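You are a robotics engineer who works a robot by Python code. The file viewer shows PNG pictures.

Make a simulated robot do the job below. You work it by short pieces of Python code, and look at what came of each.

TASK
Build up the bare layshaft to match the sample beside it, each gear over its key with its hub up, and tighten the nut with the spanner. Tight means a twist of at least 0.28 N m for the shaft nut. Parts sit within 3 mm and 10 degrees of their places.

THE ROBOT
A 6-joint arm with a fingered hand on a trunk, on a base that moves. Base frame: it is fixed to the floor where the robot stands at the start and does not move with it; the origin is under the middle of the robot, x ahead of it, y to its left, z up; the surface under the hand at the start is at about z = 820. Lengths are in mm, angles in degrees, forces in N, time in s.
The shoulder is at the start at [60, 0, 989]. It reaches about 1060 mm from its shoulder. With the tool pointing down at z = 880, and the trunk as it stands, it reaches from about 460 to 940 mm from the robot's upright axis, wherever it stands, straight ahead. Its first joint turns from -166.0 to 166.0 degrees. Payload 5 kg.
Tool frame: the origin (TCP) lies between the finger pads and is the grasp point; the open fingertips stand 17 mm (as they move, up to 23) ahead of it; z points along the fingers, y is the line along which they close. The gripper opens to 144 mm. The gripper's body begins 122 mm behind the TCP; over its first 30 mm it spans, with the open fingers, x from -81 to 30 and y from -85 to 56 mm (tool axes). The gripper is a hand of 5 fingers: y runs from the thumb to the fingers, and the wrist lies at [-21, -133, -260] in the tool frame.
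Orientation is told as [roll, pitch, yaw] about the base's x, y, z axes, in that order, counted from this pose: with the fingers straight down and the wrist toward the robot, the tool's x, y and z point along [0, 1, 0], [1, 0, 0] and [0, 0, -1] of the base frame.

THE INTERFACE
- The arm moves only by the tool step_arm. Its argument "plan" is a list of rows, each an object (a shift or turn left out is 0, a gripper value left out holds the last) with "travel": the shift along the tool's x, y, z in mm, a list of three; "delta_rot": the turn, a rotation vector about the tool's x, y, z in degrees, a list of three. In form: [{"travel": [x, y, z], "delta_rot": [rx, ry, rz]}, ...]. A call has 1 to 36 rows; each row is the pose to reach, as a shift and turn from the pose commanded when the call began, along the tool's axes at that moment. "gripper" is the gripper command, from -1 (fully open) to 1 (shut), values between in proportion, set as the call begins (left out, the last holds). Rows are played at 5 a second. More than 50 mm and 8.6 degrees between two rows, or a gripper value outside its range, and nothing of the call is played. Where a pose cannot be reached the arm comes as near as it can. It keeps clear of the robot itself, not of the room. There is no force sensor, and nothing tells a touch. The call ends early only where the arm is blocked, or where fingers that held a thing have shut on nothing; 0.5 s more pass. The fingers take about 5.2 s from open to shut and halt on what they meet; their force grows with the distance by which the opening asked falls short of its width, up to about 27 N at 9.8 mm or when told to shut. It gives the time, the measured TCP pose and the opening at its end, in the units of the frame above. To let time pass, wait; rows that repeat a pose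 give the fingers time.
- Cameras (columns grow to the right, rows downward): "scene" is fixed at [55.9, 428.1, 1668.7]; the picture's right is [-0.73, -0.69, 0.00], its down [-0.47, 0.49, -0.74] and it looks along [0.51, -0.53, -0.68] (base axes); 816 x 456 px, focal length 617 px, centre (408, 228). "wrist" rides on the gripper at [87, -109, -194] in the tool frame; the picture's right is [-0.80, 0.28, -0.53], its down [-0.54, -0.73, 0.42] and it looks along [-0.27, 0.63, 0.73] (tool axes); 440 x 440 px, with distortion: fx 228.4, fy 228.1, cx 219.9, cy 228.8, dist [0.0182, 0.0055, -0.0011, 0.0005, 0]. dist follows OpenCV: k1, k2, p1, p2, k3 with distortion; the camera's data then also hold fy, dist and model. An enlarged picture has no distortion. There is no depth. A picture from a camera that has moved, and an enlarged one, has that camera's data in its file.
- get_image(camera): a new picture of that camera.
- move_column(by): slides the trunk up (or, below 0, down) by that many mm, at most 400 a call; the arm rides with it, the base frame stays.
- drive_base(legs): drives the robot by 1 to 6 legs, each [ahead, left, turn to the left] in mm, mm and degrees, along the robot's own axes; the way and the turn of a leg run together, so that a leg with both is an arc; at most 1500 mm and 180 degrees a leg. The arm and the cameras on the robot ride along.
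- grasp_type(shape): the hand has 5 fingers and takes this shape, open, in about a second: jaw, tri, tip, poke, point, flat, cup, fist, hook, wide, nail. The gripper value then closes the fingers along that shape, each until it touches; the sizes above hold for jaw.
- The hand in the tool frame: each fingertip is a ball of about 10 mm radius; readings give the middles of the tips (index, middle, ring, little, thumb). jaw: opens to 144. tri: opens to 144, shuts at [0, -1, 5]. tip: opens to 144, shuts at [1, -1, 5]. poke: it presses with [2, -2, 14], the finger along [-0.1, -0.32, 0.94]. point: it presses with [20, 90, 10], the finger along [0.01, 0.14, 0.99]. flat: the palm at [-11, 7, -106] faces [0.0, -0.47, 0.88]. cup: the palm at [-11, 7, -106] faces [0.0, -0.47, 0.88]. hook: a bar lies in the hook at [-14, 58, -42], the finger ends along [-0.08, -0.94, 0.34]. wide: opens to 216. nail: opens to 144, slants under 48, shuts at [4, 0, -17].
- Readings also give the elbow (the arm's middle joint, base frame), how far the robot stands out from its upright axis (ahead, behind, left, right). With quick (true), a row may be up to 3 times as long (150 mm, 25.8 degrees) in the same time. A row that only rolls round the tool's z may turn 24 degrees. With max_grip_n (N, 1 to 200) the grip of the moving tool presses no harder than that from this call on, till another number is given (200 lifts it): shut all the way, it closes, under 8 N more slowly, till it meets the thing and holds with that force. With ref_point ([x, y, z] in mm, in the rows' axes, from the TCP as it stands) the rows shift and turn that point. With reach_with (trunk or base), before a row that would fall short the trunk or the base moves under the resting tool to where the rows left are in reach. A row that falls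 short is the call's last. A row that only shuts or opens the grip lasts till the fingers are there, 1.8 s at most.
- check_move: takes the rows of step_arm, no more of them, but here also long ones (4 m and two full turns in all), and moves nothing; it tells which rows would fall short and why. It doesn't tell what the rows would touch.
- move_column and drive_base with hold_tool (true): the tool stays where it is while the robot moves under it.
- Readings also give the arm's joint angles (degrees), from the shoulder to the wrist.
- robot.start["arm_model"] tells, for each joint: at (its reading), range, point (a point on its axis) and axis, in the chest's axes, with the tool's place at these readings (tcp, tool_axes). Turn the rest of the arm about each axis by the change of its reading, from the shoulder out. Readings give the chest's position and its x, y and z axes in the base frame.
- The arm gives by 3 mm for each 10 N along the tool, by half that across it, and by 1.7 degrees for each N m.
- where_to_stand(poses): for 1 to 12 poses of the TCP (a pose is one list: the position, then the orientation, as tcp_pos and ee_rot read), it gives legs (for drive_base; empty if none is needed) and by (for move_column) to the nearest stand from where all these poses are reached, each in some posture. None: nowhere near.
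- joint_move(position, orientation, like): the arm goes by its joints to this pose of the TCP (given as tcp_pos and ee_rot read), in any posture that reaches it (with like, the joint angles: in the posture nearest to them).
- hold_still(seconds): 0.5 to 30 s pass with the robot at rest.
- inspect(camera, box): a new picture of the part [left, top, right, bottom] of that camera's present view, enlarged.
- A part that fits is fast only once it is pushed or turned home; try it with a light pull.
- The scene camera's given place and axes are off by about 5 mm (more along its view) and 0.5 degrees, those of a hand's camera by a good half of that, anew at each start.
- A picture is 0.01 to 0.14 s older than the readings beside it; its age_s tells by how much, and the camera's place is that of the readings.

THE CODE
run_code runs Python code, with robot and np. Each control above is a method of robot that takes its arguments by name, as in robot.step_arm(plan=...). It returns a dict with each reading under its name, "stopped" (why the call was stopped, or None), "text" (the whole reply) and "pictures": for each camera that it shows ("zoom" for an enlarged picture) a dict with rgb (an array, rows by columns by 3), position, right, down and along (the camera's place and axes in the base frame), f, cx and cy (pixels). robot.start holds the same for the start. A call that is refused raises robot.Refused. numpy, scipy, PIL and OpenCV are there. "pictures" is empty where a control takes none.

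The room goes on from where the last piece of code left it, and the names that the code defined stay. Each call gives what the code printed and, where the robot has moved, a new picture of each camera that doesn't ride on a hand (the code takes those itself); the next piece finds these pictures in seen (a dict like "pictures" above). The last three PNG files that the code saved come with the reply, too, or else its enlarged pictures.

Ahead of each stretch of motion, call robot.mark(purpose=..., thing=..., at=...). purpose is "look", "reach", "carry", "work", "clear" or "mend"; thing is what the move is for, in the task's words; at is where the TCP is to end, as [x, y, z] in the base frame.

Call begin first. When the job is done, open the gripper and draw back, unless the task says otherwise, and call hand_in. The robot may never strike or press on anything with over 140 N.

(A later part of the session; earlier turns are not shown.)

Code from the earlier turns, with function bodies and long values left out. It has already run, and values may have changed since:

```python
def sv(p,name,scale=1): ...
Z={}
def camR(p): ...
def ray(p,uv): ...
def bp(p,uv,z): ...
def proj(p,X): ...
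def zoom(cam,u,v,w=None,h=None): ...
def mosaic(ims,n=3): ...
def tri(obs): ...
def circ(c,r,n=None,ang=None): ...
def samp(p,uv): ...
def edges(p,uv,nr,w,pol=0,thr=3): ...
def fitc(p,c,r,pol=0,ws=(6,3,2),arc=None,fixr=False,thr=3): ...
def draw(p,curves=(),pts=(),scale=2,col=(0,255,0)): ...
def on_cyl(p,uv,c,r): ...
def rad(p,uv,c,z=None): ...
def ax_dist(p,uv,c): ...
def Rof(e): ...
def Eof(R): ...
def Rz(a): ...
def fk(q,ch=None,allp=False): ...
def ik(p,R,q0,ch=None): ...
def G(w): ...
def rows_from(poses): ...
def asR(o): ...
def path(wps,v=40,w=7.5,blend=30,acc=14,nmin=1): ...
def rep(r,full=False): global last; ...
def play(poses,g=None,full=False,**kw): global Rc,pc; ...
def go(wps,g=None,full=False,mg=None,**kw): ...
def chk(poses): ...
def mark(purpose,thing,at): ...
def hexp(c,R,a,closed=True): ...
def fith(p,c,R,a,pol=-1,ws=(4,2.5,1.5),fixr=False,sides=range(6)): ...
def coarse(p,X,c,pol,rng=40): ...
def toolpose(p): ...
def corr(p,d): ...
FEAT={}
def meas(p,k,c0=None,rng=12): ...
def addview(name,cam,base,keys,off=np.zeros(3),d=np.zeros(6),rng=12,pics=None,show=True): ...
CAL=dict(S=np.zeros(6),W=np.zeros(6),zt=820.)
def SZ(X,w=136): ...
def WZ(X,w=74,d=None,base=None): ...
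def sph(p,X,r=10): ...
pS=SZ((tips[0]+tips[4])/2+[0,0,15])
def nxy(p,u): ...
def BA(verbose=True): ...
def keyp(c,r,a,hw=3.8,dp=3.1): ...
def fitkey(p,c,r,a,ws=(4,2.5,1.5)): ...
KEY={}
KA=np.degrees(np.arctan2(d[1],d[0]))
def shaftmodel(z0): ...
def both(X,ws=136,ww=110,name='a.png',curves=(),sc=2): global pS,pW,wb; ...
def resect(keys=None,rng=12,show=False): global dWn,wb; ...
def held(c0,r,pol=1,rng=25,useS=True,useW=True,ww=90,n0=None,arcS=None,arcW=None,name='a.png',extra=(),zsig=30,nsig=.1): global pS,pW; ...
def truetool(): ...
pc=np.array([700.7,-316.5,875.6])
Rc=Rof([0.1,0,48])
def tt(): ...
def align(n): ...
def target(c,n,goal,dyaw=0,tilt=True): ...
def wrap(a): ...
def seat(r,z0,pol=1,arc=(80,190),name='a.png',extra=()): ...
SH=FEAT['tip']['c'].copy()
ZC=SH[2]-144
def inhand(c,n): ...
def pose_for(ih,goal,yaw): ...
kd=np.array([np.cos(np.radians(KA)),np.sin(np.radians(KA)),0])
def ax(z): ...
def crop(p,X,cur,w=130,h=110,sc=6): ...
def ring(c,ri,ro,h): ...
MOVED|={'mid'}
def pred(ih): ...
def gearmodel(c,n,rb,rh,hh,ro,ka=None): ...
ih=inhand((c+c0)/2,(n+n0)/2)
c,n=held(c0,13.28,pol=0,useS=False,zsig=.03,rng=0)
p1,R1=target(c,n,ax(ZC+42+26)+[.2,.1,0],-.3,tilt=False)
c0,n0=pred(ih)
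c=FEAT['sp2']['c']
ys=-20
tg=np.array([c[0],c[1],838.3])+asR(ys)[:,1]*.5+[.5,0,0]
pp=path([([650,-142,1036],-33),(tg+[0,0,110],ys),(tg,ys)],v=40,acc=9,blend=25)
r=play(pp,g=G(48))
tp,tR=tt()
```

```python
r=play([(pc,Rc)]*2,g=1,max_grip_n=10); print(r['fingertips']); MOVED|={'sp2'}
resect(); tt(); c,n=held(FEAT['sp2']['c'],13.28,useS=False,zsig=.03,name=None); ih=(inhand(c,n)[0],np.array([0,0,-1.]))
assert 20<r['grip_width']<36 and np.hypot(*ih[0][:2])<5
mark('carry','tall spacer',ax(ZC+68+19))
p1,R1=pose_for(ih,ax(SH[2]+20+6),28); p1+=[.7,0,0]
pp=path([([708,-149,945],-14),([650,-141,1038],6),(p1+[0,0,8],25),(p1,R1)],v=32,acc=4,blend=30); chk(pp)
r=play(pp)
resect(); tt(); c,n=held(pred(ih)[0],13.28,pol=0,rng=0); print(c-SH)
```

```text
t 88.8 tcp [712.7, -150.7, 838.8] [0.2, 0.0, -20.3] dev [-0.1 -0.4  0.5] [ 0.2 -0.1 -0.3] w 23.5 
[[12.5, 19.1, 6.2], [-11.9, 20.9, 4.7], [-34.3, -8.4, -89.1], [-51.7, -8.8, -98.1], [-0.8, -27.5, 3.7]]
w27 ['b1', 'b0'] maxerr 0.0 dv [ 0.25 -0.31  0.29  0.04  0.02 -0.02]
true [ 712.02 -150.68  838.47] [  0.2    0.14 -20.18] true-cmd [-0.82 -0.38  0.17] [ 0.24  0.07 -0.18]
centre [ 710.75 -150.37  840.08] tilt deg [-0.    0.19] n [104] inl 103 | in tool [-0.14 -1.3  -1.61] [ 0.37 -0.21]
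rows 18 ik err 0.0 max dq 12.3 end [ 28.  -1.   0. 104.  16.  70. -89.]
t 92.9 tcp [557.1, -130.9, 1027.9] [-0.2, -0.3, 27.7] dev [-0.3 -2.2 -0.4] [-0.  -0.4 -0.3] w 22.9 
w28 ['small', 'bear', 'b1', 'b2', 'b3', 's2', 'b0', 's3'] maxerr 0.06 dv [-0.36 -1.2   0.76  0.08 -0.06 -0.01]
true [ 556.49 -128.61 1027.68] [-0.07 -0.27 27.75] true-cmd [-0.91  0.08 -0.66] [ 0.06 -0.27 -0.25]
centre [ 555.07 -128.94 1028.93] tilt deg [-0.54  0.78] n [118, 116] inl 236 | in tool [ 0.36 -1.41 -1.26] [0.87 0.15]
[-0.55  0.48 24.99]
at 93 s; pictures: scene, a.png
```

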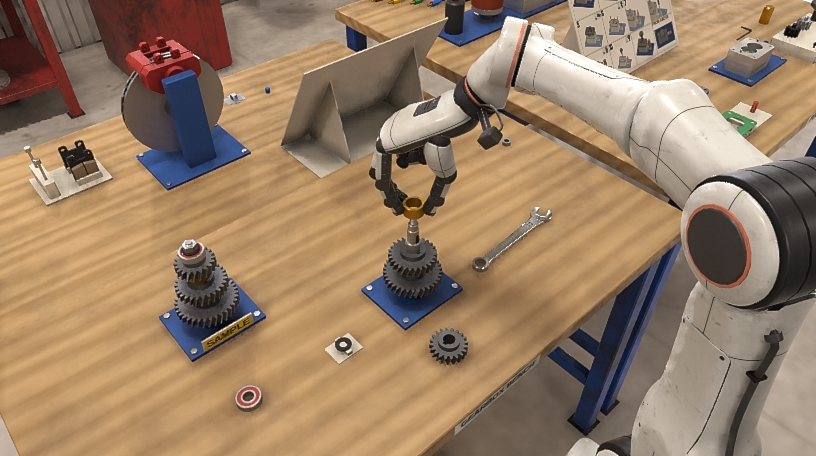

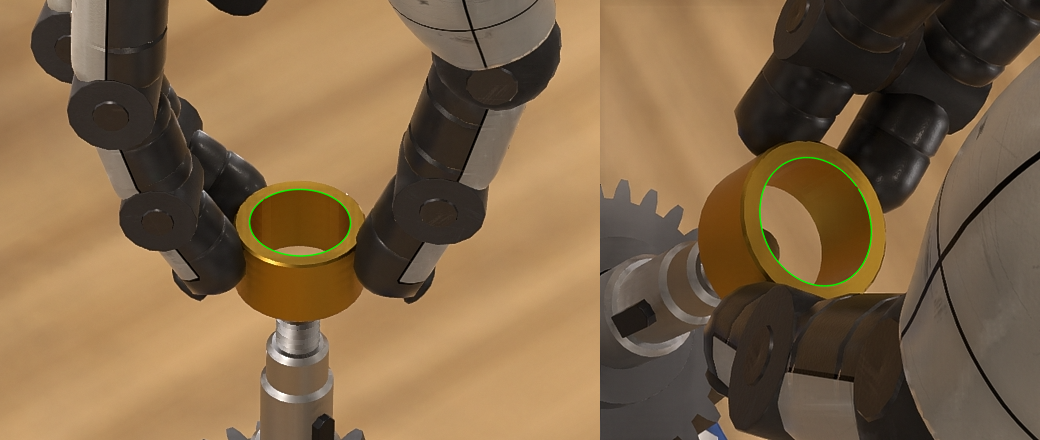

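```python
ih=inhand(c,n); p1,R1=target(c,n,ax(ZC+91+20)+kd*.3)
r=go([([p1[0],p1[1],pc[2]-20],R1),(p1,R1)],v=12,acc=3,blend=5)
resect(); tt(); c,n=held(pred(ih)[0],13.28,pol=0,rng=0); print(c-ax(ZC+20),c-20*n-ax(ZC))
```

```text
t 94.9 tcp [556.2, -130.0, 971.2] [1.0, 0.1, 27.8] dev [-1.4 -0.9  0.9] [ 0.1  0.  -0.2] w 22.9 
w29 ['small', 'bear', 'b1', 'b2', 'b3', 's2', 's3'] maxerr 0.09 dv [ 0.3  -0.06  0.52  0.05  0.01  0.09]
true [ 556.1  -129.03  970.91] [ 1.19  0.23 27.74] true-cmd [-1.54  0.1   0.58] [ 0.16  0.22 -0.27]
centre [ 554.63 -129.35  972.31] tilt deg [ 0.86 -0.54] n [104, 106] inl 188 | in tool [ 0.43 -1.46 -1.38] [0.31 0.28]
[-0.99  0.07 92.36] [-1.3   0.26 92.37]
at 95 s; pictures: scene, a.png
```

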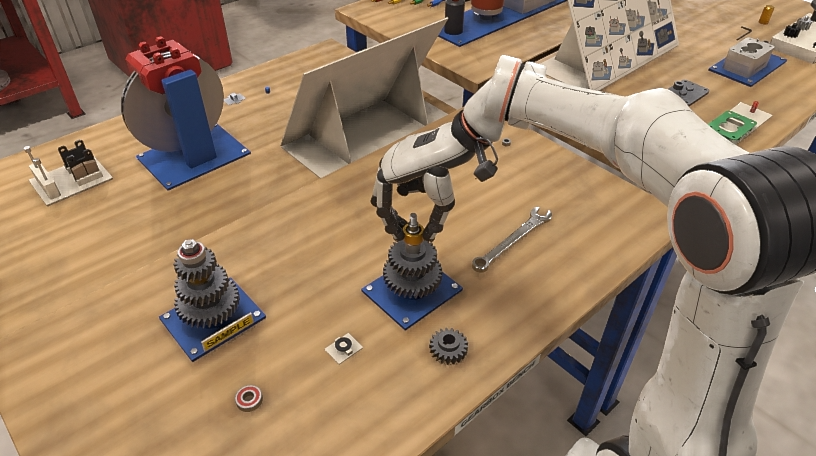

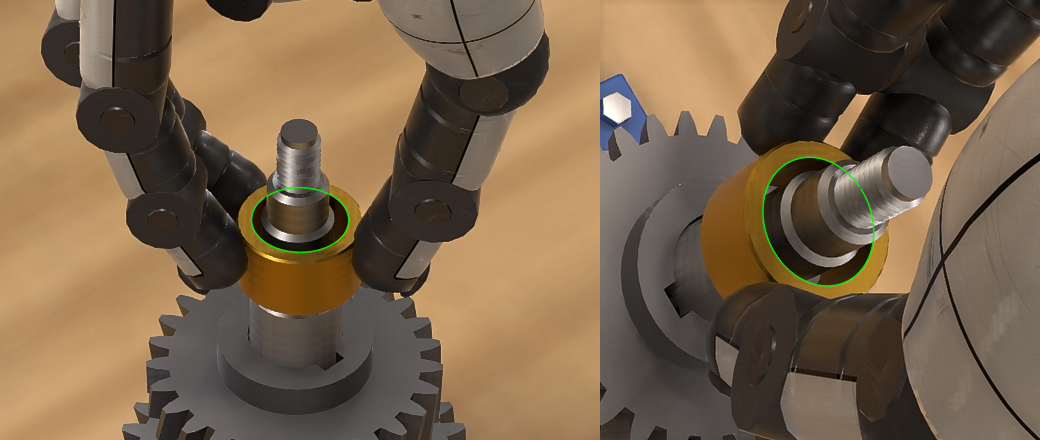

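```python
ih=inhand(c,n); nn=(n+[0,0,1])/2; p1,R1=target(c-20*n,nn,ax(ZC+68.3))
r=go([([p1[0],p1[1],pc[2]-1],R1),(p1,R1)],v=4,acc=1.2,blend=1)
resect(); tt(); print(pred(ih)[0]-ax(ZC+20))
both(ax(ZC+88),ww=110,curves=ring(ax(ZC+88),13.3,17.5,20),sc=1)
```

```text
t 97.0 tcp [556.6, -128.9, 947.0] [0.7, -0.1, 27.8] dev [-2.2  0.4  0.7] [ 0.2  0.1 -0.2] w 22.9 
w30 ['small', 'bear', 'b1', 'b2', 'b3', 's2', 's3'] maxerr 0.06 dv [ 0.98 -0.31  0.45 -0.01  0.09  0.  ]
true [ 557.18 -129.68  947.25] [ 0.72  0.04 27.72] true-cmd [-1.63 -0.36  0.96] [ 0.11  0.27 -0.28]
[ 0.07 -0.56 68.7 ]
at 97 s; pictures: scene, a.png
```

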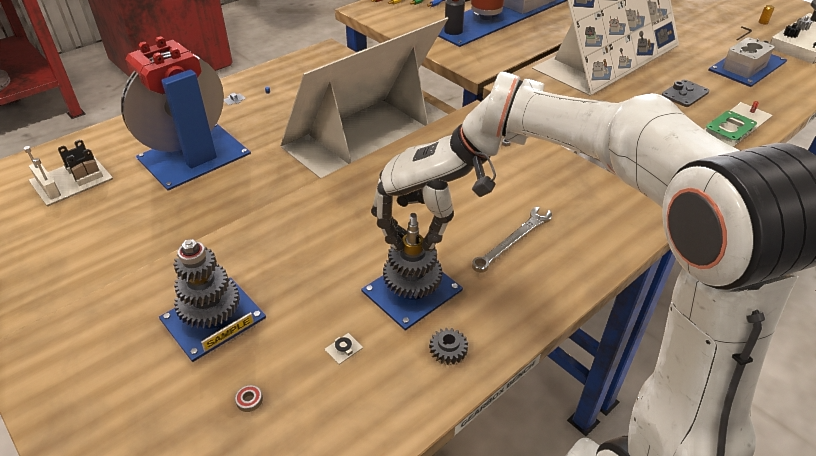

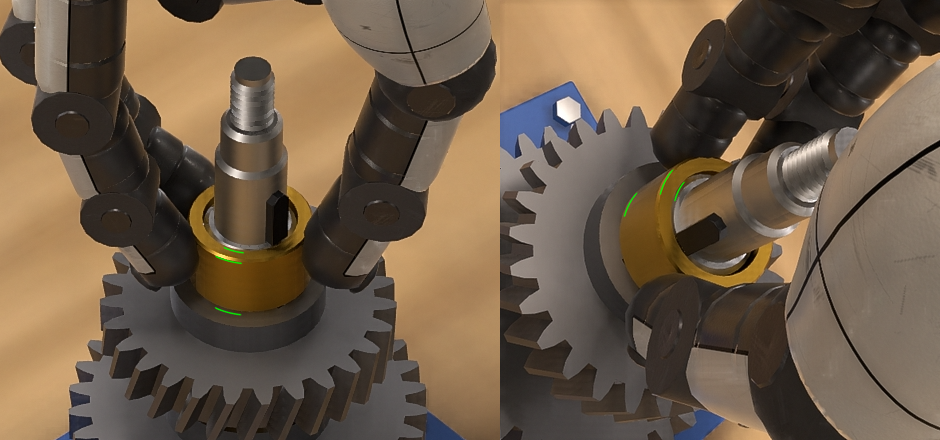

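```python
mark('clear','tall spacer',ax(1035))
r=play([(pc,Rc)],g=G(76),max_grip_n=200)
c=FEAT['small']['c']; ysm=-70; tg=np.array([c[0],c[1],842.])
pp=path([([pc[0],pc[1],1046],20),([480,-98,1046],-28),(tg+[0,0,110],ysm),(tg,ysm)],v=42,acc=11,blend=25); chk(pp)
print(np.array([[np.hypot(*(p[:2]-SH[:2])),np.hypot(*(p[:2]-c[:2])),p[2],Eof(R)[2]] for p,R in pp]).T.round(0))
print(robot.check_move(plan=rows_from(pp))['text'])
def clear(pp,w):
    # rough clearance of hand points to shaft stack and sample
    H=np.array([[13,w/2+10,5],[-13,w/2+10,5],[0,-w/2-11,4],[13,w/2+25,-45],[-13,w/2+32,-45],[0,-w/2-22,-30],[-35,10,-60],[-60,10,-65],[87,-109,-185]]); out=[]
    for p,R in pp:
        X=p+H@R.T; m=1e9
        for cc in (SH[:2],np.array([762,154.])):
            d=np.linalg.norm(X[:,:2]-cc,axis=1)
            for r_,zt_ in [(6,1004),(20,986),(32,964),(42,918),(53,876)]:
                m=min(m,(np.hypot(np.clip(d-r_,0,None),np.clip(X[:,2]-zt_,0,None))-13).min())
        out.append(m)
    print('clear',np.round(out))
clear(pp,76)
```

```text
t 98.7 tcp [558.3, -129.8, 946.7] [0.7, 0.0, 27.8] dev [-0.5 -0.5  0.4] [ 0.1  0.2 -0.2] w 76.8 
rows 21 ik err 0.0 max dq 14.8 end [ -8. -11.   0. 143. -65.  60.  94.]
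[[   3.    3.    3.    3.    8.   20.   33.   46.   59.   72.   84.   94.  104.  114.  125.  135.  140.  140.  140.  140.  140.]
 [ 143.  143.  143.  143.  133.  120.  107.   94.   82.   69.   57.   46.   36.   26.   16.    6.    0.    0.    0.    0.    0.]
 [ 951.  967.  993. 1029. 1046. 1046. 1046. 1046. 1046. 1046. 1041. 1026. 1010.  994.  977.  961.  925.  889.  863.  847.  842.]
 [  28.   26.   24.   21.   14.    7.   -0.   -8.  -15.  -22.  -30.  -37.  -44.  -51.  -59.  -66.  -70.  -70.  -70.  -70.  -70.]]
every row is in reach
fingertips at the last pose, as now bent (base frame): [[453.0, -118.0, 836.0], [429.0, -127.0, 836.0], [388.0, -80.0, 921.0], [372.0, -85.0, 932.0], [407.0, -30.0, 837.0]]
clear [ 1.  1. 13. 32. 40. 32. 26. 24. 24. 29. 31. 29. 27. 30. 36. 49. 47. 37. 36. 33. 32.]
at 99 s; pictures: scene
```

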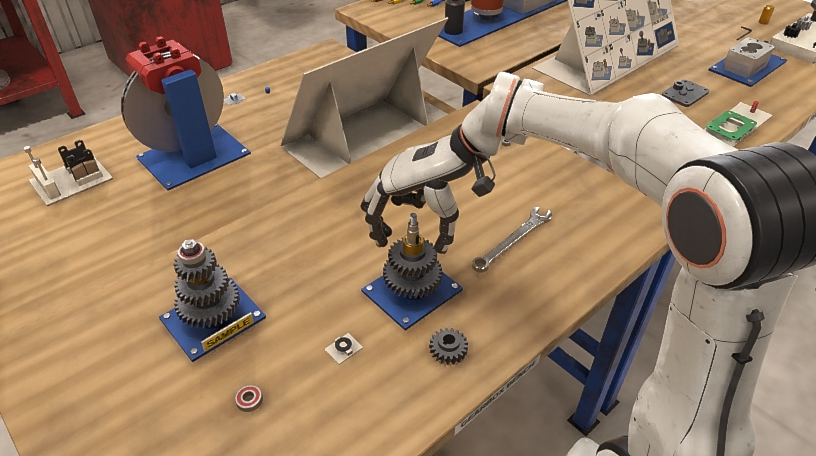

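```python
mark('reach','small gear',tg-[0,0,6])
r=play(pp); print(r['fingertips'])
resect(); tp,tR=tt(); print(tR.T@(FEAT['small']['c']-tp)); both(FEAT['small']['c']-[0,0,10],ww=140,sc=1)
p=seat(22,ZC+68,extra=ring(ax(ZC+88),13.3,17.5,20)+[circ(ax(ZC+58),41.8)],name='b.png')
```

```text
t 104.0 tcp [424.1, -78.2, 840.0] [0.0, 0.1, -69.9] dev [-1.2 -1.1 -2. ] [0.1 0.  0.1] w 76.9 
[[12.3, 48.2, 6.8], [-13.0, 48.9, 5.8], [-34.8, -10.6, -78.3], [-50.4, -11.2, -88.0], [0.4, -49.7, 4.8]]
w31 ['small', 'nut', 'b1', 'b2', 'b3'] maxerr 0.05 dv [ 0.49  0.83 -0.3  -0.01  0.07  0.03]
true [424.15 -77.13 841.02] [  0.13   0.06 -69.97] true-cmd [-1.15 -0.05 -0.98] [ 0.1  -0.1   0.03]
[ 1.11  0.34 -5.05]
at 104 s; pictures: scene, a.png, b.png
```

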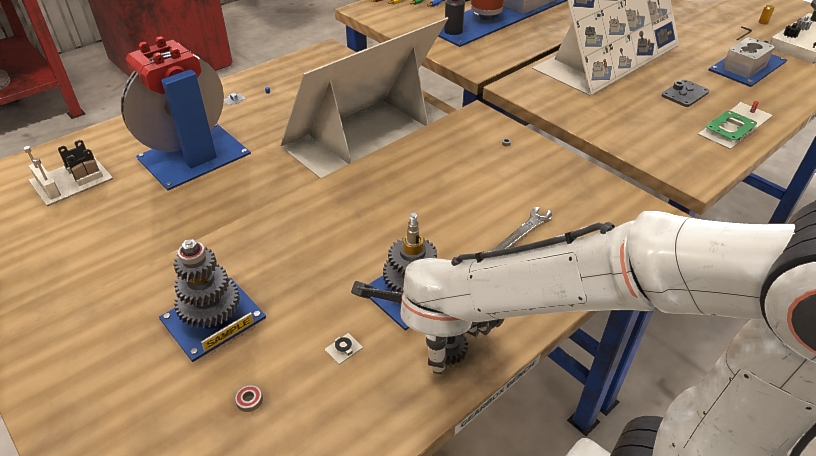

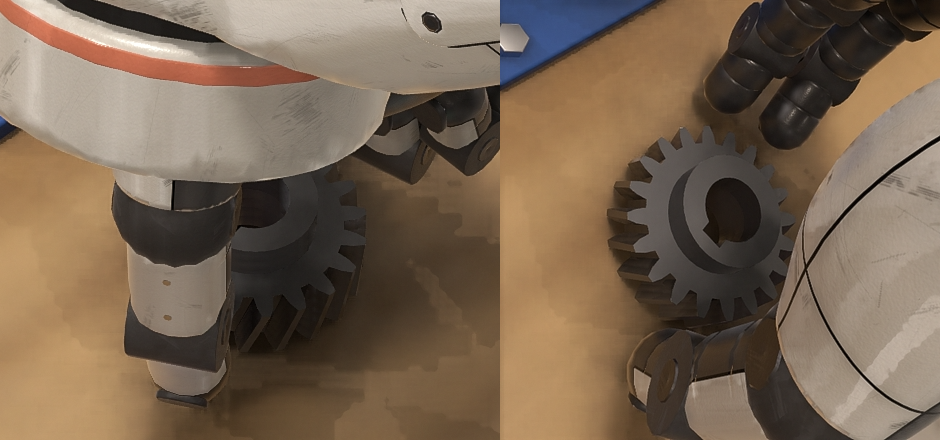

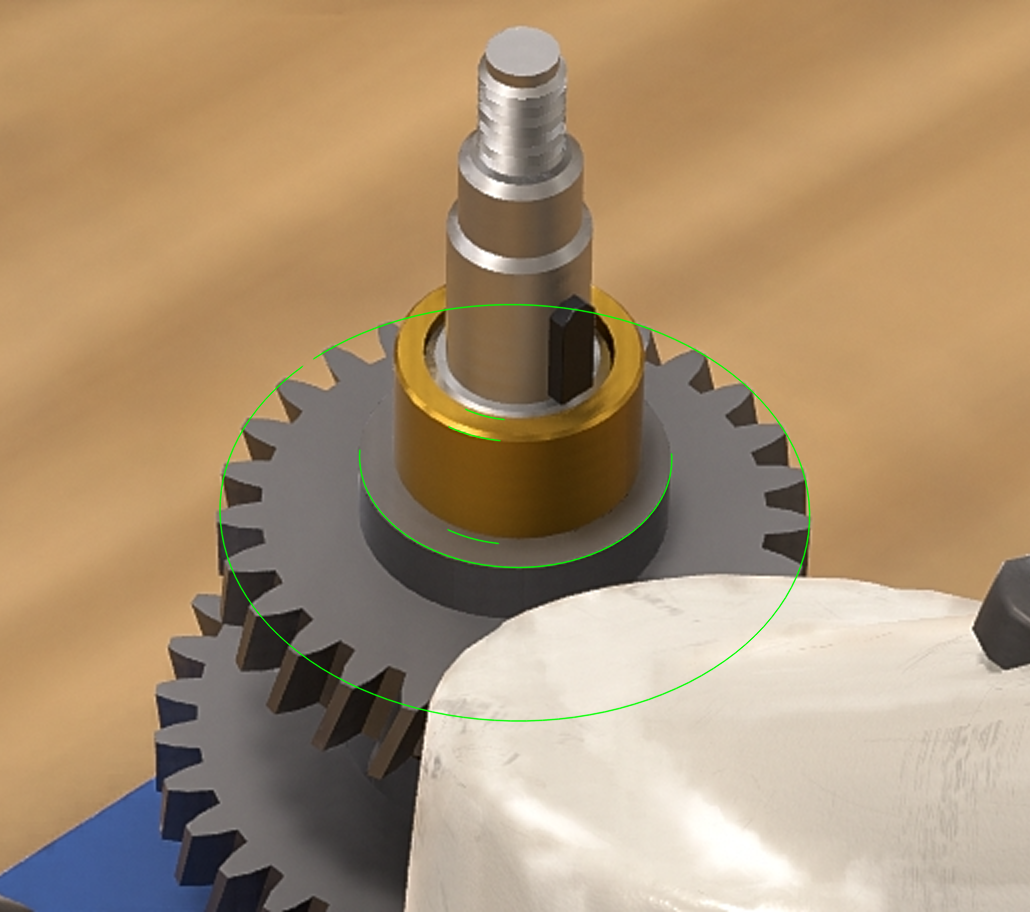

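```python
r=go([([pc[0]+1,pc[1],835.8],None)],v=4,acc=2)
r=play([(pc,Rc)]*4,g=1); print(r['fingertips']); MOVED|={'small'}
mark('carry','small gear',ax(ZC+88+17))
r=go([(pc+[0,0,16],None)],v=4,acc=1); print(r['fingertips'])
resect(); tp,tR=tt(); c,n=held(tp+[0,0,9.3],10.3,useS=False,zsig=.03); K=fitkey(pW,c,10.3,KEY['small']); print(K)
```

```text
t 105.1 tcp [425.1, -78.1, 836.7] [0.0, 0.0, -69.9] dev [-1.2 -1.   0.9] [0.  0.  0.1] w 76.8 
t 107.4 tcp [426.3, -79.0, 836.6] [0.2, -0.1, -70.0] dev [-0.  -1.9  0.8] [-0.  -0.2  0. ] w 53.0 
[[13.6, 34.9, 5.7], [-12.3, 35.7, 5.1], [-34.7, -10.4, -89.6], [-52.3, -9.4, -97.8], [0.3, -40.3, 4.4]]
t 109.4 tcp [423.6, -76.7, 851.3] [0.1, 0.1, -69.9] dev [-2.7  0.4 -0.5] [ 0.1 -0.1  0.1] w 52.7 
[[13.1, 33.4, 5.9], [-12.3, 35.7, 5.1], [-34.8, -6.0, -92.8], [-52.2, -7.3, -100.1], [0.3, -40.3, 4.4]]
b0 fail
w32 ['nut', 'b1', 'b2', 'b3'] maxerr 0.02 dv [ 0.88  1.55  0.13 -0.07  0.05  0.01]
true [424.59 -76.43 851.21] [  0.11   0.07 -70.  ] true-cmd [-1.71  0.64 -0.59] [ 0.11 -0.08 -0.  ]
centre [423.03 -76.7  860.54] tilt deg [0.33 0.48] n [107] inl 110 | in tool [-1.54 -0.29 -9.33] [ 0.58 -0.41]
[91.53  3.78  3.07 30.  ]
at 109 s; pictures: scene, a.png
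```

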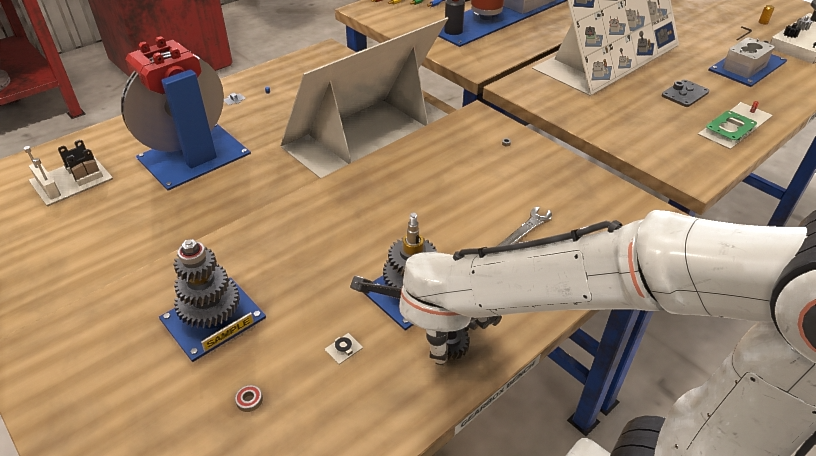

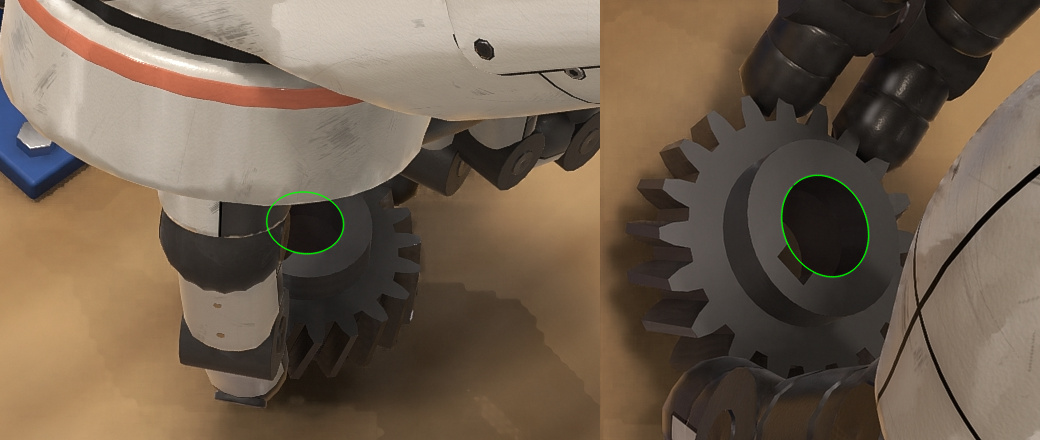

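```python
ih=inhand(c,(n+[0,0,1])/2); p1,R1=pose_for(ih,ax(SH[2]+26+6),-70+wrap(KA-91.5)); p1+=[1.,0,0]
pp=path([([428,-78,950],-64),([478,-97,1038],-28),(p1+[0,0,9],8),(p1,R1)],v=30,w=7,acc=4,blend=25); chk(pp); clear(pp,60)
r=play(pp)
resect(); tt(); c,n=held(pred(ih)[0],10.3,pol=0,rng=0); print(fitkey(pW,c,10.3,KA),fitkey(pS,c,10.3,KA),c-SH)
```

```text
rows 22 ik err 0.0 max dq 14.1 end [ 26.  -5.   0. 109.  14.  59. -69.]
clear [38. 39. 38. 38. 40. 47. 48. 42. 33. 32. 31. 32. 26. 17. 15. 17. 23. 27. 29. 27. 26. 26.]
t 114.9 tcp [554.5, -127.6, 1026.5] [0.0, 0.1, 13.6] dev [-2.   0.2 -0.1] [-0.3 -0.2  0.1] w 52.2 
w33 ['nut', 'b1', 'b2', 'b3', 's2', 's3'] maxerr 0.05 dv [-0.26 -1.19 -0.75 -0.1   0.12  0.14]
true [ 554.55 -128.02 1026.07] [ 0.11  0.14 13.44] true-cmd [-1.94 -0.2  -0.55] [-0.21 -0.15 -0.05]
centre [ 554.37 -129.26 1035.55] tilt deg [-0.22  0.07] n [107, 108] inl 212 | in tool [-1.15 -0.49 -9.48] [ 0.24 -0.34]
[173.92   4.     3.6   27.  ] [174.69   3.74   2.93  30.  ] [-1.25  0.16 31.61]
at 115 s; pictures: scene, a.png
```

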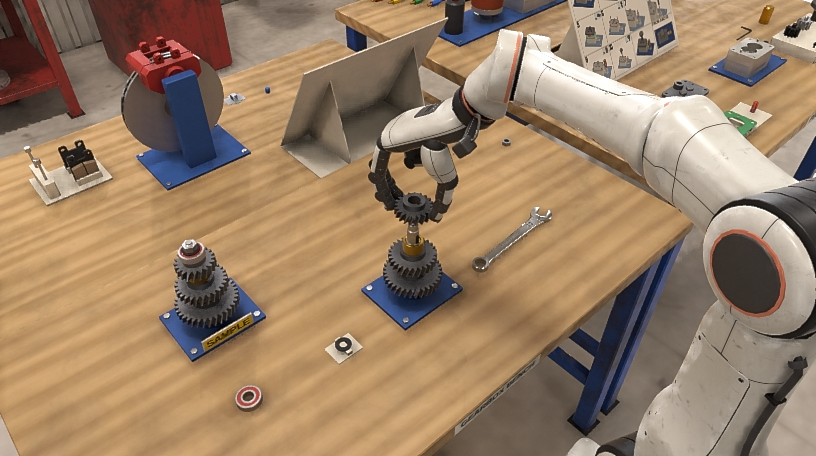

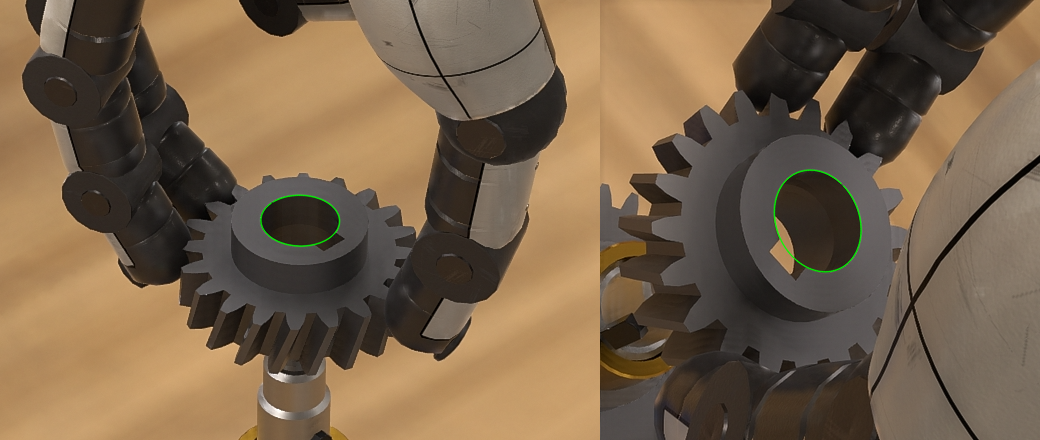

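```python
ih=inhand(c,n); p1,R1=target(c,n,ax(ZC+117+26),.3,tilt=False)
r=go([([p1[0],p1[1],pc[2]-8],R1),(p1,R1)],v=7,acc=2,blend=3)
resect(); tt(); c,n=held(pred(ih)[0],10.3,pol=0,rng=0); print(fitkey(pW,c,10.3,KA),fitkey(pS,c,10.3,KA),c-ax(ZC+26))
```

```text
t 117.1 tcp [557.7, -128.2, 994.6] [0.1, 0.2, 13.6] dev [-0.  -0.2  0.6] [-0.2 -0.1 -0.2] w 51.9 
w34 ['nut', 'b1', 'b2', 'b3', 's2', 's3'] maxerr 0.07 dv [ 0.06 -0.15 -0.78 -0.04  0.06 -0.03]
true [ 556.87 -127.78  994.14] [ 0.19  0.18 13.61] true-cmd [-0.86  0.19  0.13] [-0.14 -0.1  -0.18]
centre [ 556.73 -129.06 1003.49] tilt deg [-0.13 -0.09] n [111, 114] inl 206 | in tool [-1.19 -0.47 -9.35] [ 0.13 -0.33]
[175.01   3.78   3.06  30.  ] [174.69   3.76   2.93  30.  ] [  1.11   0.36 117.55]
at 117 s; pictures: scene, a.png
```

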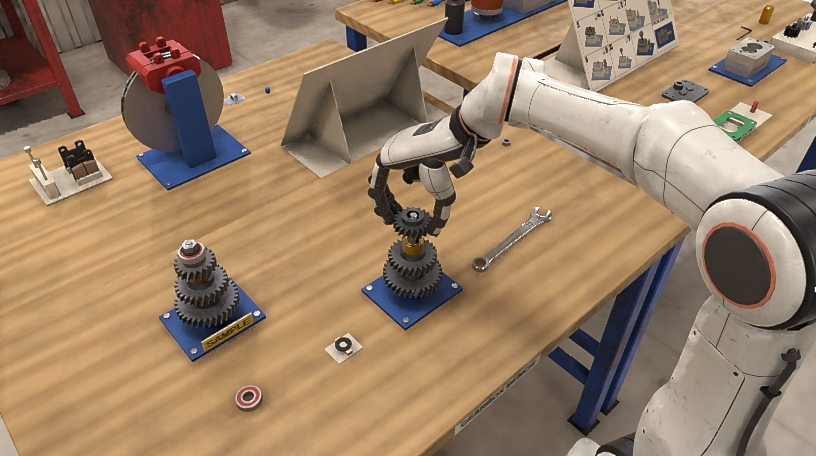

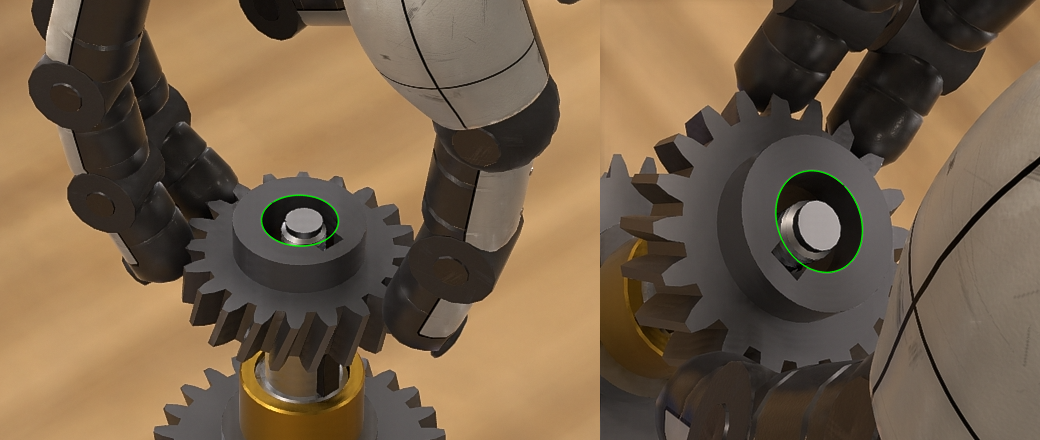

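```python
p1,R1=target(c,n,ax(ZC+88+26)+[.35,.1,0],.1,tilt=False)
r=go([([p1[0],p1[1],pc[2]-1],R1),(p1,R1)],v=4,acc=1.2,blend=1)
resect(); tt(); print(pred(ih)[0]-ax(ZC+26))
both(ax(ZC+114),ww=110,curves=gearmodel(ax(ZC+114),np.array([0,0,1.]),10.3,18,10,31.3)[1:4:2],sc=1)
```

```text
t 119.4 tcp [556.1, -128.1, 965.3] [0.1, 0.2, 13.6] dev [-0.9  0.1  0.8] [-0.2 -0.1 -0.3] w 51.3 
w35 ['nut', 'b1', 'b2', 'b3', 's2', 's3'] maxerr 0.07 dv [ 0.   -0.57 -1.49 -0.01  0.09 -0.01]
true [ 555.45 -127.76  965.42] [ 0.17  0.14 13.59] true-cmd [-1.52  0.47  0.96] [-0.15 -0.14 -0.31]
[-0.35  0.42 88.96]
at 119 s; pictures: scene, a.png
```

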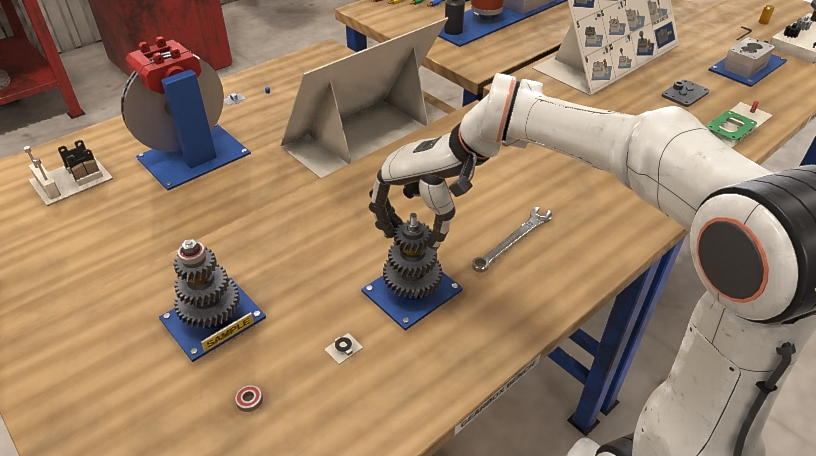

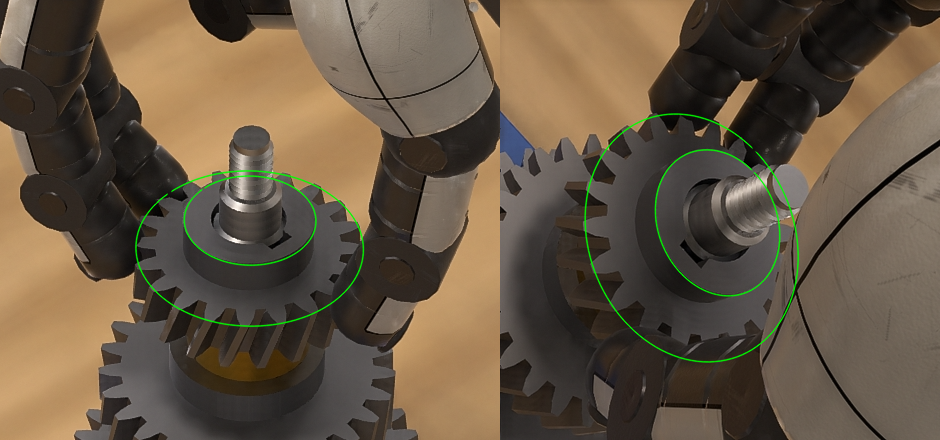

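```python
mark('clear','small gear',ax(1035))
r=play([(pc,Rc)],g=G(72))
r=go([([pc[0],pc[1],1034],17)],v=40,acc=12)
c=FEAT['bear']['c']; yb=30; tg=np.array([c[0],c[1],841.])+[1.2,0.3,0]; mark('reach','bearing',tg-[0,0,5])
pp=path([([562,-50,1036],20),(tg+[0,0,45],yb),(tg,yb)],v=45,acc=11,blend=25); chk(pp); clear(pp,70)
r=play(pp,g=G(52)); print(r['fingertips'])
resect(); tp,tR=tt(); print(tR.T@(c-tp)); both(c,ww=110,sc=1)
p=seat(18,ZC+114,extra=[circ(ax(ZC+104),31.3),keyp(ax(ZC+114),10.3,KA)],name='b.png')
```

```text
t 120.9 tcp [555.3, -128.1, 963.3] [0.1, 0.2, 13.6] dev [-1.7  0.1 -1.2] [-0.2 -0.1 -0.3] w 71.8 
t 122.4 tcp [554.3, -126.8, 1034.0] [-0.1, -0.1, 16.8] dev [-2.7  1.4  0. ] [-0.1 -0.1 -0.2] w 72.0 
rows 14 ik err 0.0 max dq 5.1 end [-16.   9.   0. 120.  25.  19. -45.]
clear [ 32.  32.  39.  56.  74.  98. 110.  85.  73.  73.  77.  74.  70.  69.]
t 126.4 tcp [582.8, 206.0, 841.9] [0.2, -0.1, 30.1] dev [-3.1 -1.3  0.9] [0.2 0.  0.1] w 52.3 
[[12.4, 35.5, 6.3], [-11.3, 35.3, 6.2], [-35.9, -10.4, -76.9], [-51.9, -11.3, -87.0], [-0.3, -36.4, 3.9]]
w36 ['bear'] maxerr 0.0 dv [-0.13 -0.11  0.02  0.01 -0.01  0.  ]
true [584.03 206.61 841.58] [ 0.3  -0.15 29.98] true-cmd [-1.82 -0.64  0.58] [ 0.33  0.03 -0.02]
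[-0.07  0.69  9.52]
at 126 s; pictures: scene, a.png, b.png
```

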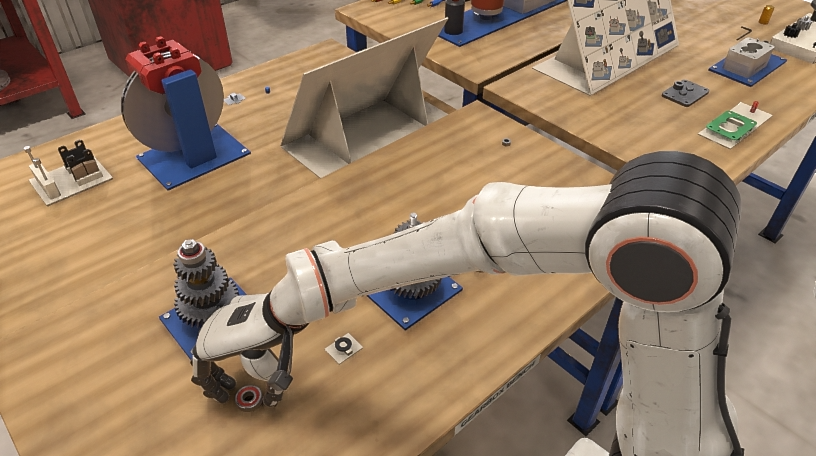

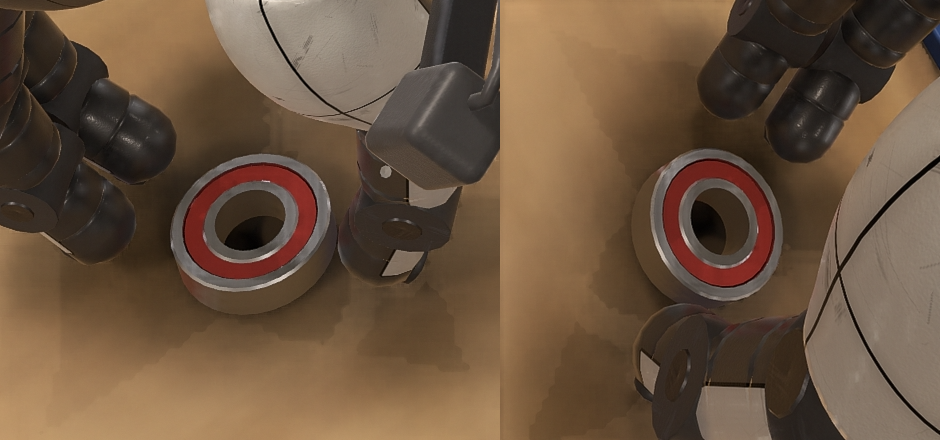

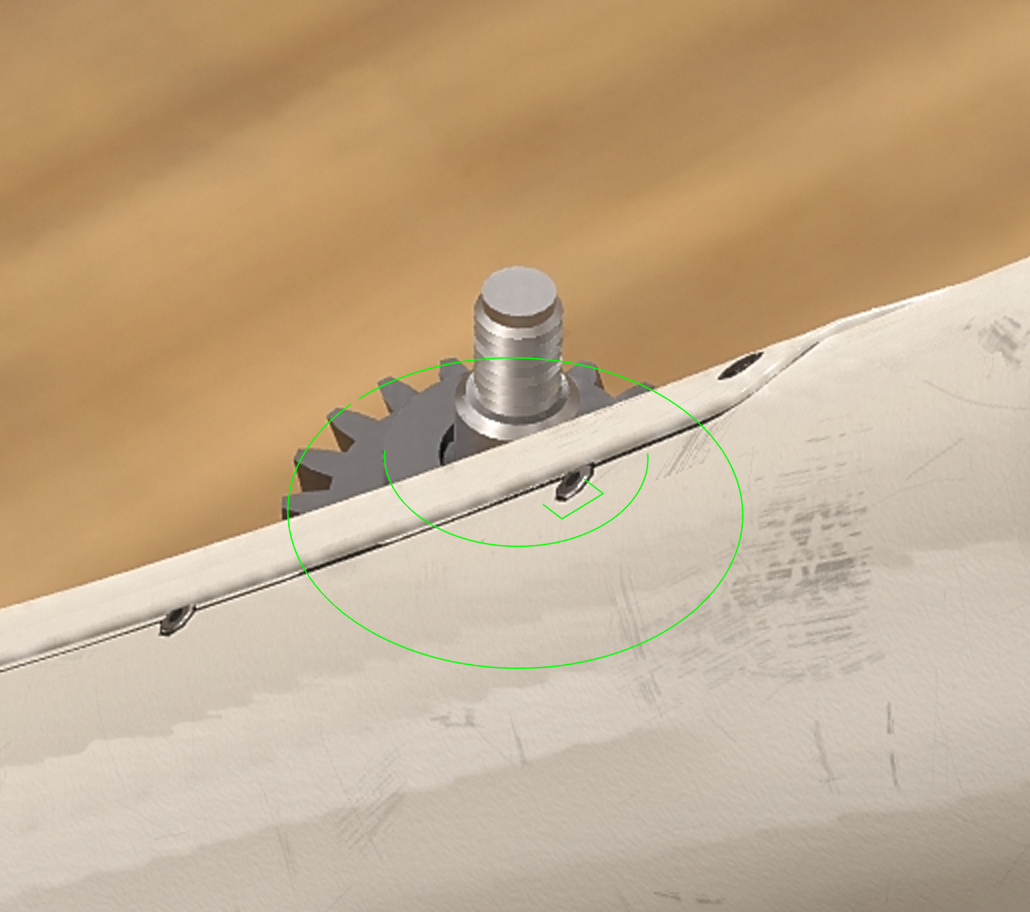

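```python
pc=pc+[-1.2,0,.3]
r=go([(np.r_[(pc+asR(yb)[:,1]*1.0)[:2],834.6],None)],v=4,acc=2)
r=play([(pc,Rc)]*2,g=1,max_grip_n=8); print(r['fingertips']); MOVED|={'bear'}
resect(); tp,tR=tt(); c,n=held(FEAT['bear']['c'],8.82,name=None)
mark('carry','bearing',ax(ZC+114+17))
r=go([(pc+[0,0,14],None)],v=4,acc=1.5); print(r['fingertips'])
resect(); tp,tR=tt(); c,n=held(c+[0,0,11],8.82)
```

```text
t 127.7 tcp [585.4, 209.2, 837.8] [0.1, -0.2, 30.2] dev [-0.1  1.4  3.2] [ 0.2 -0.1  0.2] w 51.9 
t 129.8 tcp [585.2, 208.7, 837.8] [0.2, 0.2, 30.2] dev [-0.3  0.9  3.2] [0.1 0.3 0.2] w 31.8 
[[11.7, 22.7, 5.9], [-12.4, 23.1, 4.6], [-34.6, -10.4, -87.7], [-51.9, -9.2, -95.3], [-0.1, -31.4, 4.0]]
no features
true [585.   207.19 836.89] [ 0.28  0.2  30.07] true-cmd [-0.52 -0.56  2.29] [0.14 0.32 0.07]
centre [586.87 206.28 828.4 ] tilt deg [-6.47  1.09] n [81, 88] inl 110 | in tool [-1.77  1.2   8.48] [ 4.43 -5.23]
t 131.6 tcp [586.0, 208.5, 847.0] [0.1, -0.1, 30.2] dev [ 0.5  0.7 -1.6] [ 0.1 -0.   0.2] w 31.1 
[[11.7, 22.7, 5.9], [-12.4, 23.1, 4.6], [-35.9, -6.6, -92.2], [-52.7, -8.6, -100.4], [0.4, -30.8, 4.0]]
no features
true [586.47 206.67 848.63] [ 0.38 -0.05 30.01] true-cmd [ 0.95 -1.08  0.03] [0.35 0.14 0.01]
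centre [589.99 206.06 836.87] tilt deg [-7.41  2.06] n [84, 81] inl 117 | in tool [-2.37  2.73 11.75] [ 5.81 -5.29]
at 132 s; pictures: scene, a.png
```

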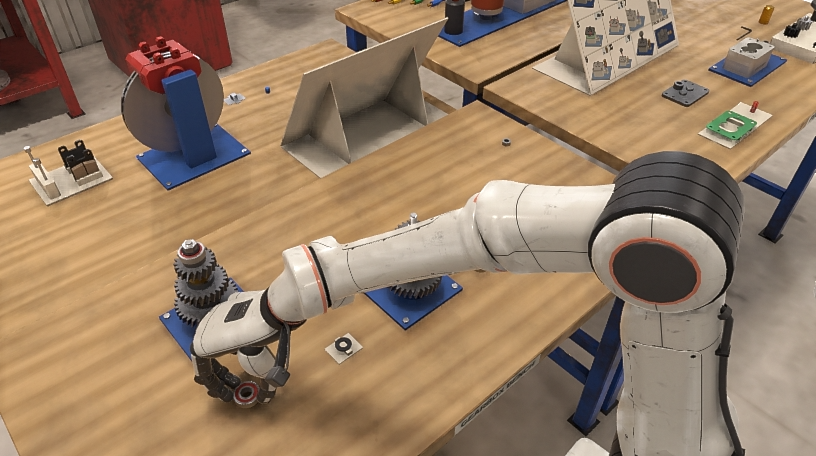

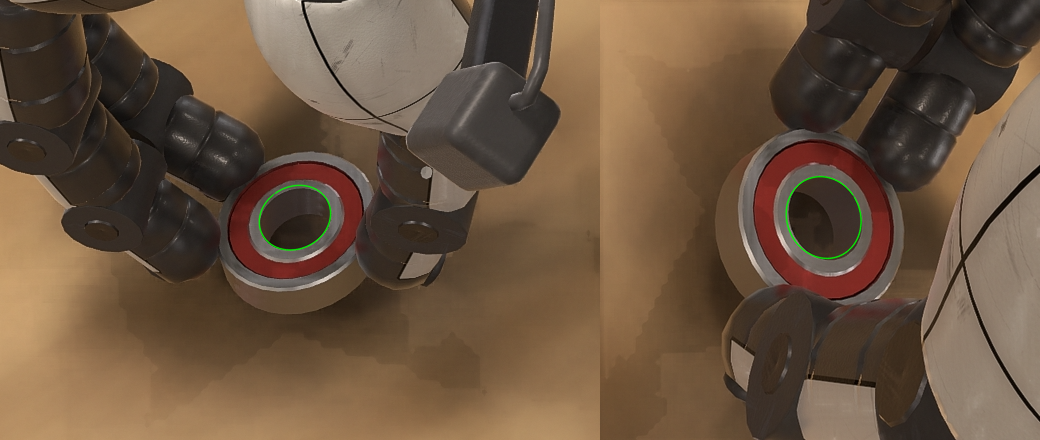

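```python
p0=corr(Z['bear'],CAL['S']); 
for r_,pol in [(16.6,1),(11.6,-1)]:
    F=fitc(p0,FEAT['bear']['c'],r_,pol,ws=(3,2,2)); print(F['c']-FEAT['bear']['c'],F['r'],F['n'])
c0=tp-[0,0,5]; c,n=held(c0,16.7,useS=False,zsig=.03,rng=8,name=None)
c,n=held(c0,16.7,useW=False,zsig=.03,rng=8,extra=[circ(c0,19.5)])
```

```text
[-0.08  0.02  0.  ] 16.87395297898508 120
[-0.02 -0.02  0.  ] 11.42100638614076 105
centre [584.41 206.66 845.41] tilt deg [-1.3   0.43] n [110] inl 109 | in tool [ 1.   -1.79  3.23] [ 1.4  -0.86]
centre [585.04 208.07 843.64] tilt deg [-1.79  1.18] n [116] inl 104 | in tool [ 1.89 -0.54  5.  ] [ 2.29 -0.9 ]
at 132 s; pictures: a.png
```

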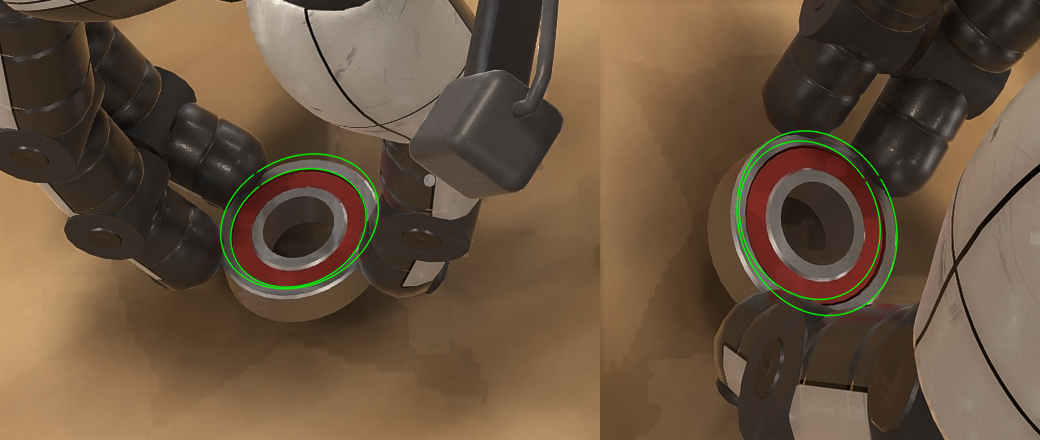

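```python
def wristfit(ih0,r,pol,rng=6):
    tp,tR=truetool(); c0=tp+tR@ih0; p=WZ(c0,80,d=dWn,base=wb); cc,_=coarse(p,circ(c0,r)[::2],c0,pol,rng); F=fitc(p,cc,r,pol,ws=(3,2,2)); v=tR.T@(F['c']-tp); print('wristfit',v,round(F['r'],2),F['n']); return v
v0=wristfit(np.array([.2,-.8,5]),16.87,1)
r=go([([581,170,885],yb)],v=12,acc=2.5)
resect(); v1=wristfit(np.array([.2,-.8,5]),16.87,1); print(r['fingertips'])
```

```text
wristfit [ 0.16 -0.8   5.  ] 17.02 91
t 133.9 tcp [581.9, 169.3, 884.3] [0.1, -0.1, 30.2] dev [ 0.9 -0.7 -0.7] [ 0.1 -0.   0.2] w 30.9 
no features
wristfit [-0.32 -1.01  5.  ] 17.04 85
[[11.9, 22.5, 6.5], [-12.4, 23.1, 4.6], [-35.7, -7.6, -93.0], [-52.7, -8.6, -100.4], [-0.9, -29.7, 3.5]]
at 134 s; pictures: scene, 572_zoom.png, 573_zoom.png, 574_zoom.png
```

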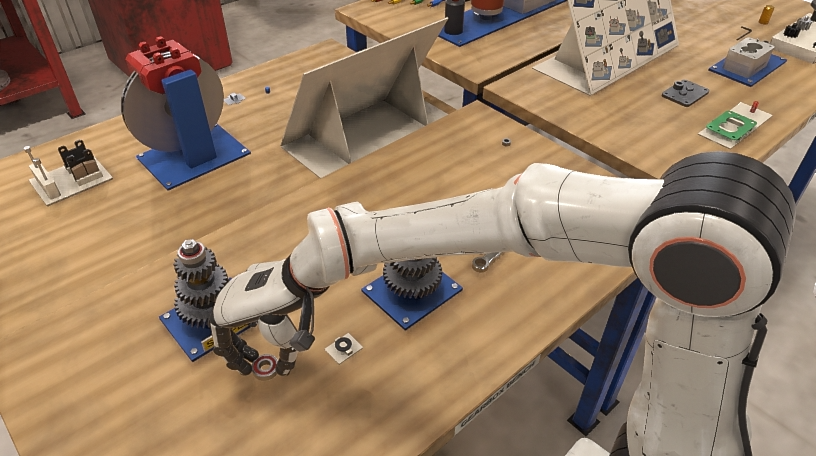

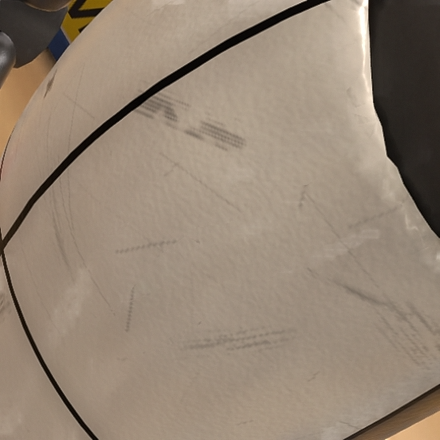

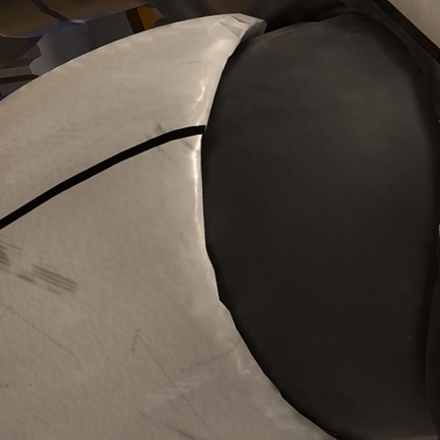

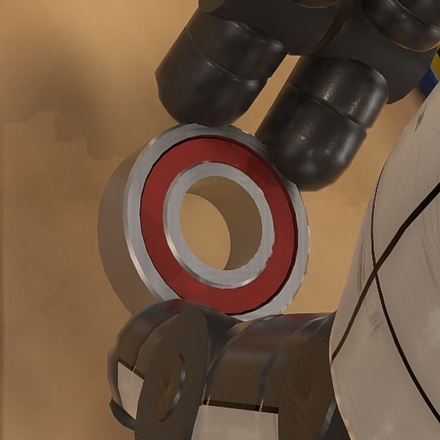

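```python
ih=(v1,np.array([0,0,-1.])); p1,R1=pose_for(ih,ax(SH[2]+12+6),32)
pp=path([([566,-30,1036],31),(p1+[0,0,9],32),(p1,R1)],v=28,acc=3,blend=30); chk(pp); clear(pp,40)
r=play(pp)
resect(); tt(); c,n=held(pred(ih)[0],8.82,pol=0,rng=0); print(c-SH); c,n=held(c,16.87,pol=1,rng=2,name='b.png'); print(c-SH)
```

```text
rows 22 ik err 0.0 max dq 4.3 end [ 29.   0.   0. 103.  16.  73. -94.]
clear [ 79.  79.  79.  80.  83.  88.  92. 100. 112. 122. 102.  86.  75.  60.  46.  32.  24.  20.  18.  17.  17.  18.]
t 139.4 tcp [556.9, -129.8, 1027.3] [0.1, 0.2, 32.1] dev [ 0.6 -1.2  0.4] [-0.   0.2  0.1] w 30.6 
w40 ['b1', 'b2', 'b3', 's2', 'b0', 's3'] maxerr 0.07 dv [-0.48  0.56  0.64 -0.06 -0.02  0.07]
true [ 556.23 -129.24 1025.67] [ 0.22  0.28 32.09] true-cmd [-0.08 -0.62 -1.27] [0.04 0.36 0.09]
centre [ 555.83 -130.16 1020.16] tilt deg [ 0.36 -0.2 ] n [118, 119] inl 233 | in tool [-0.59 -0.8   5.51] [-0.14 -0.08]
[ 0.21 -0.74 16.22]
centre [ 555.81 -130.14 1020.13] tilt deg [ 0.35 -0.18] n [120, 108] inl 225 | in tool [-0.57 -0.81  5.54] [-0.12 -0.08]
[ 0.19 -0.72 16.19]
at 139 s; pictures: scene, a.png, b.png
```

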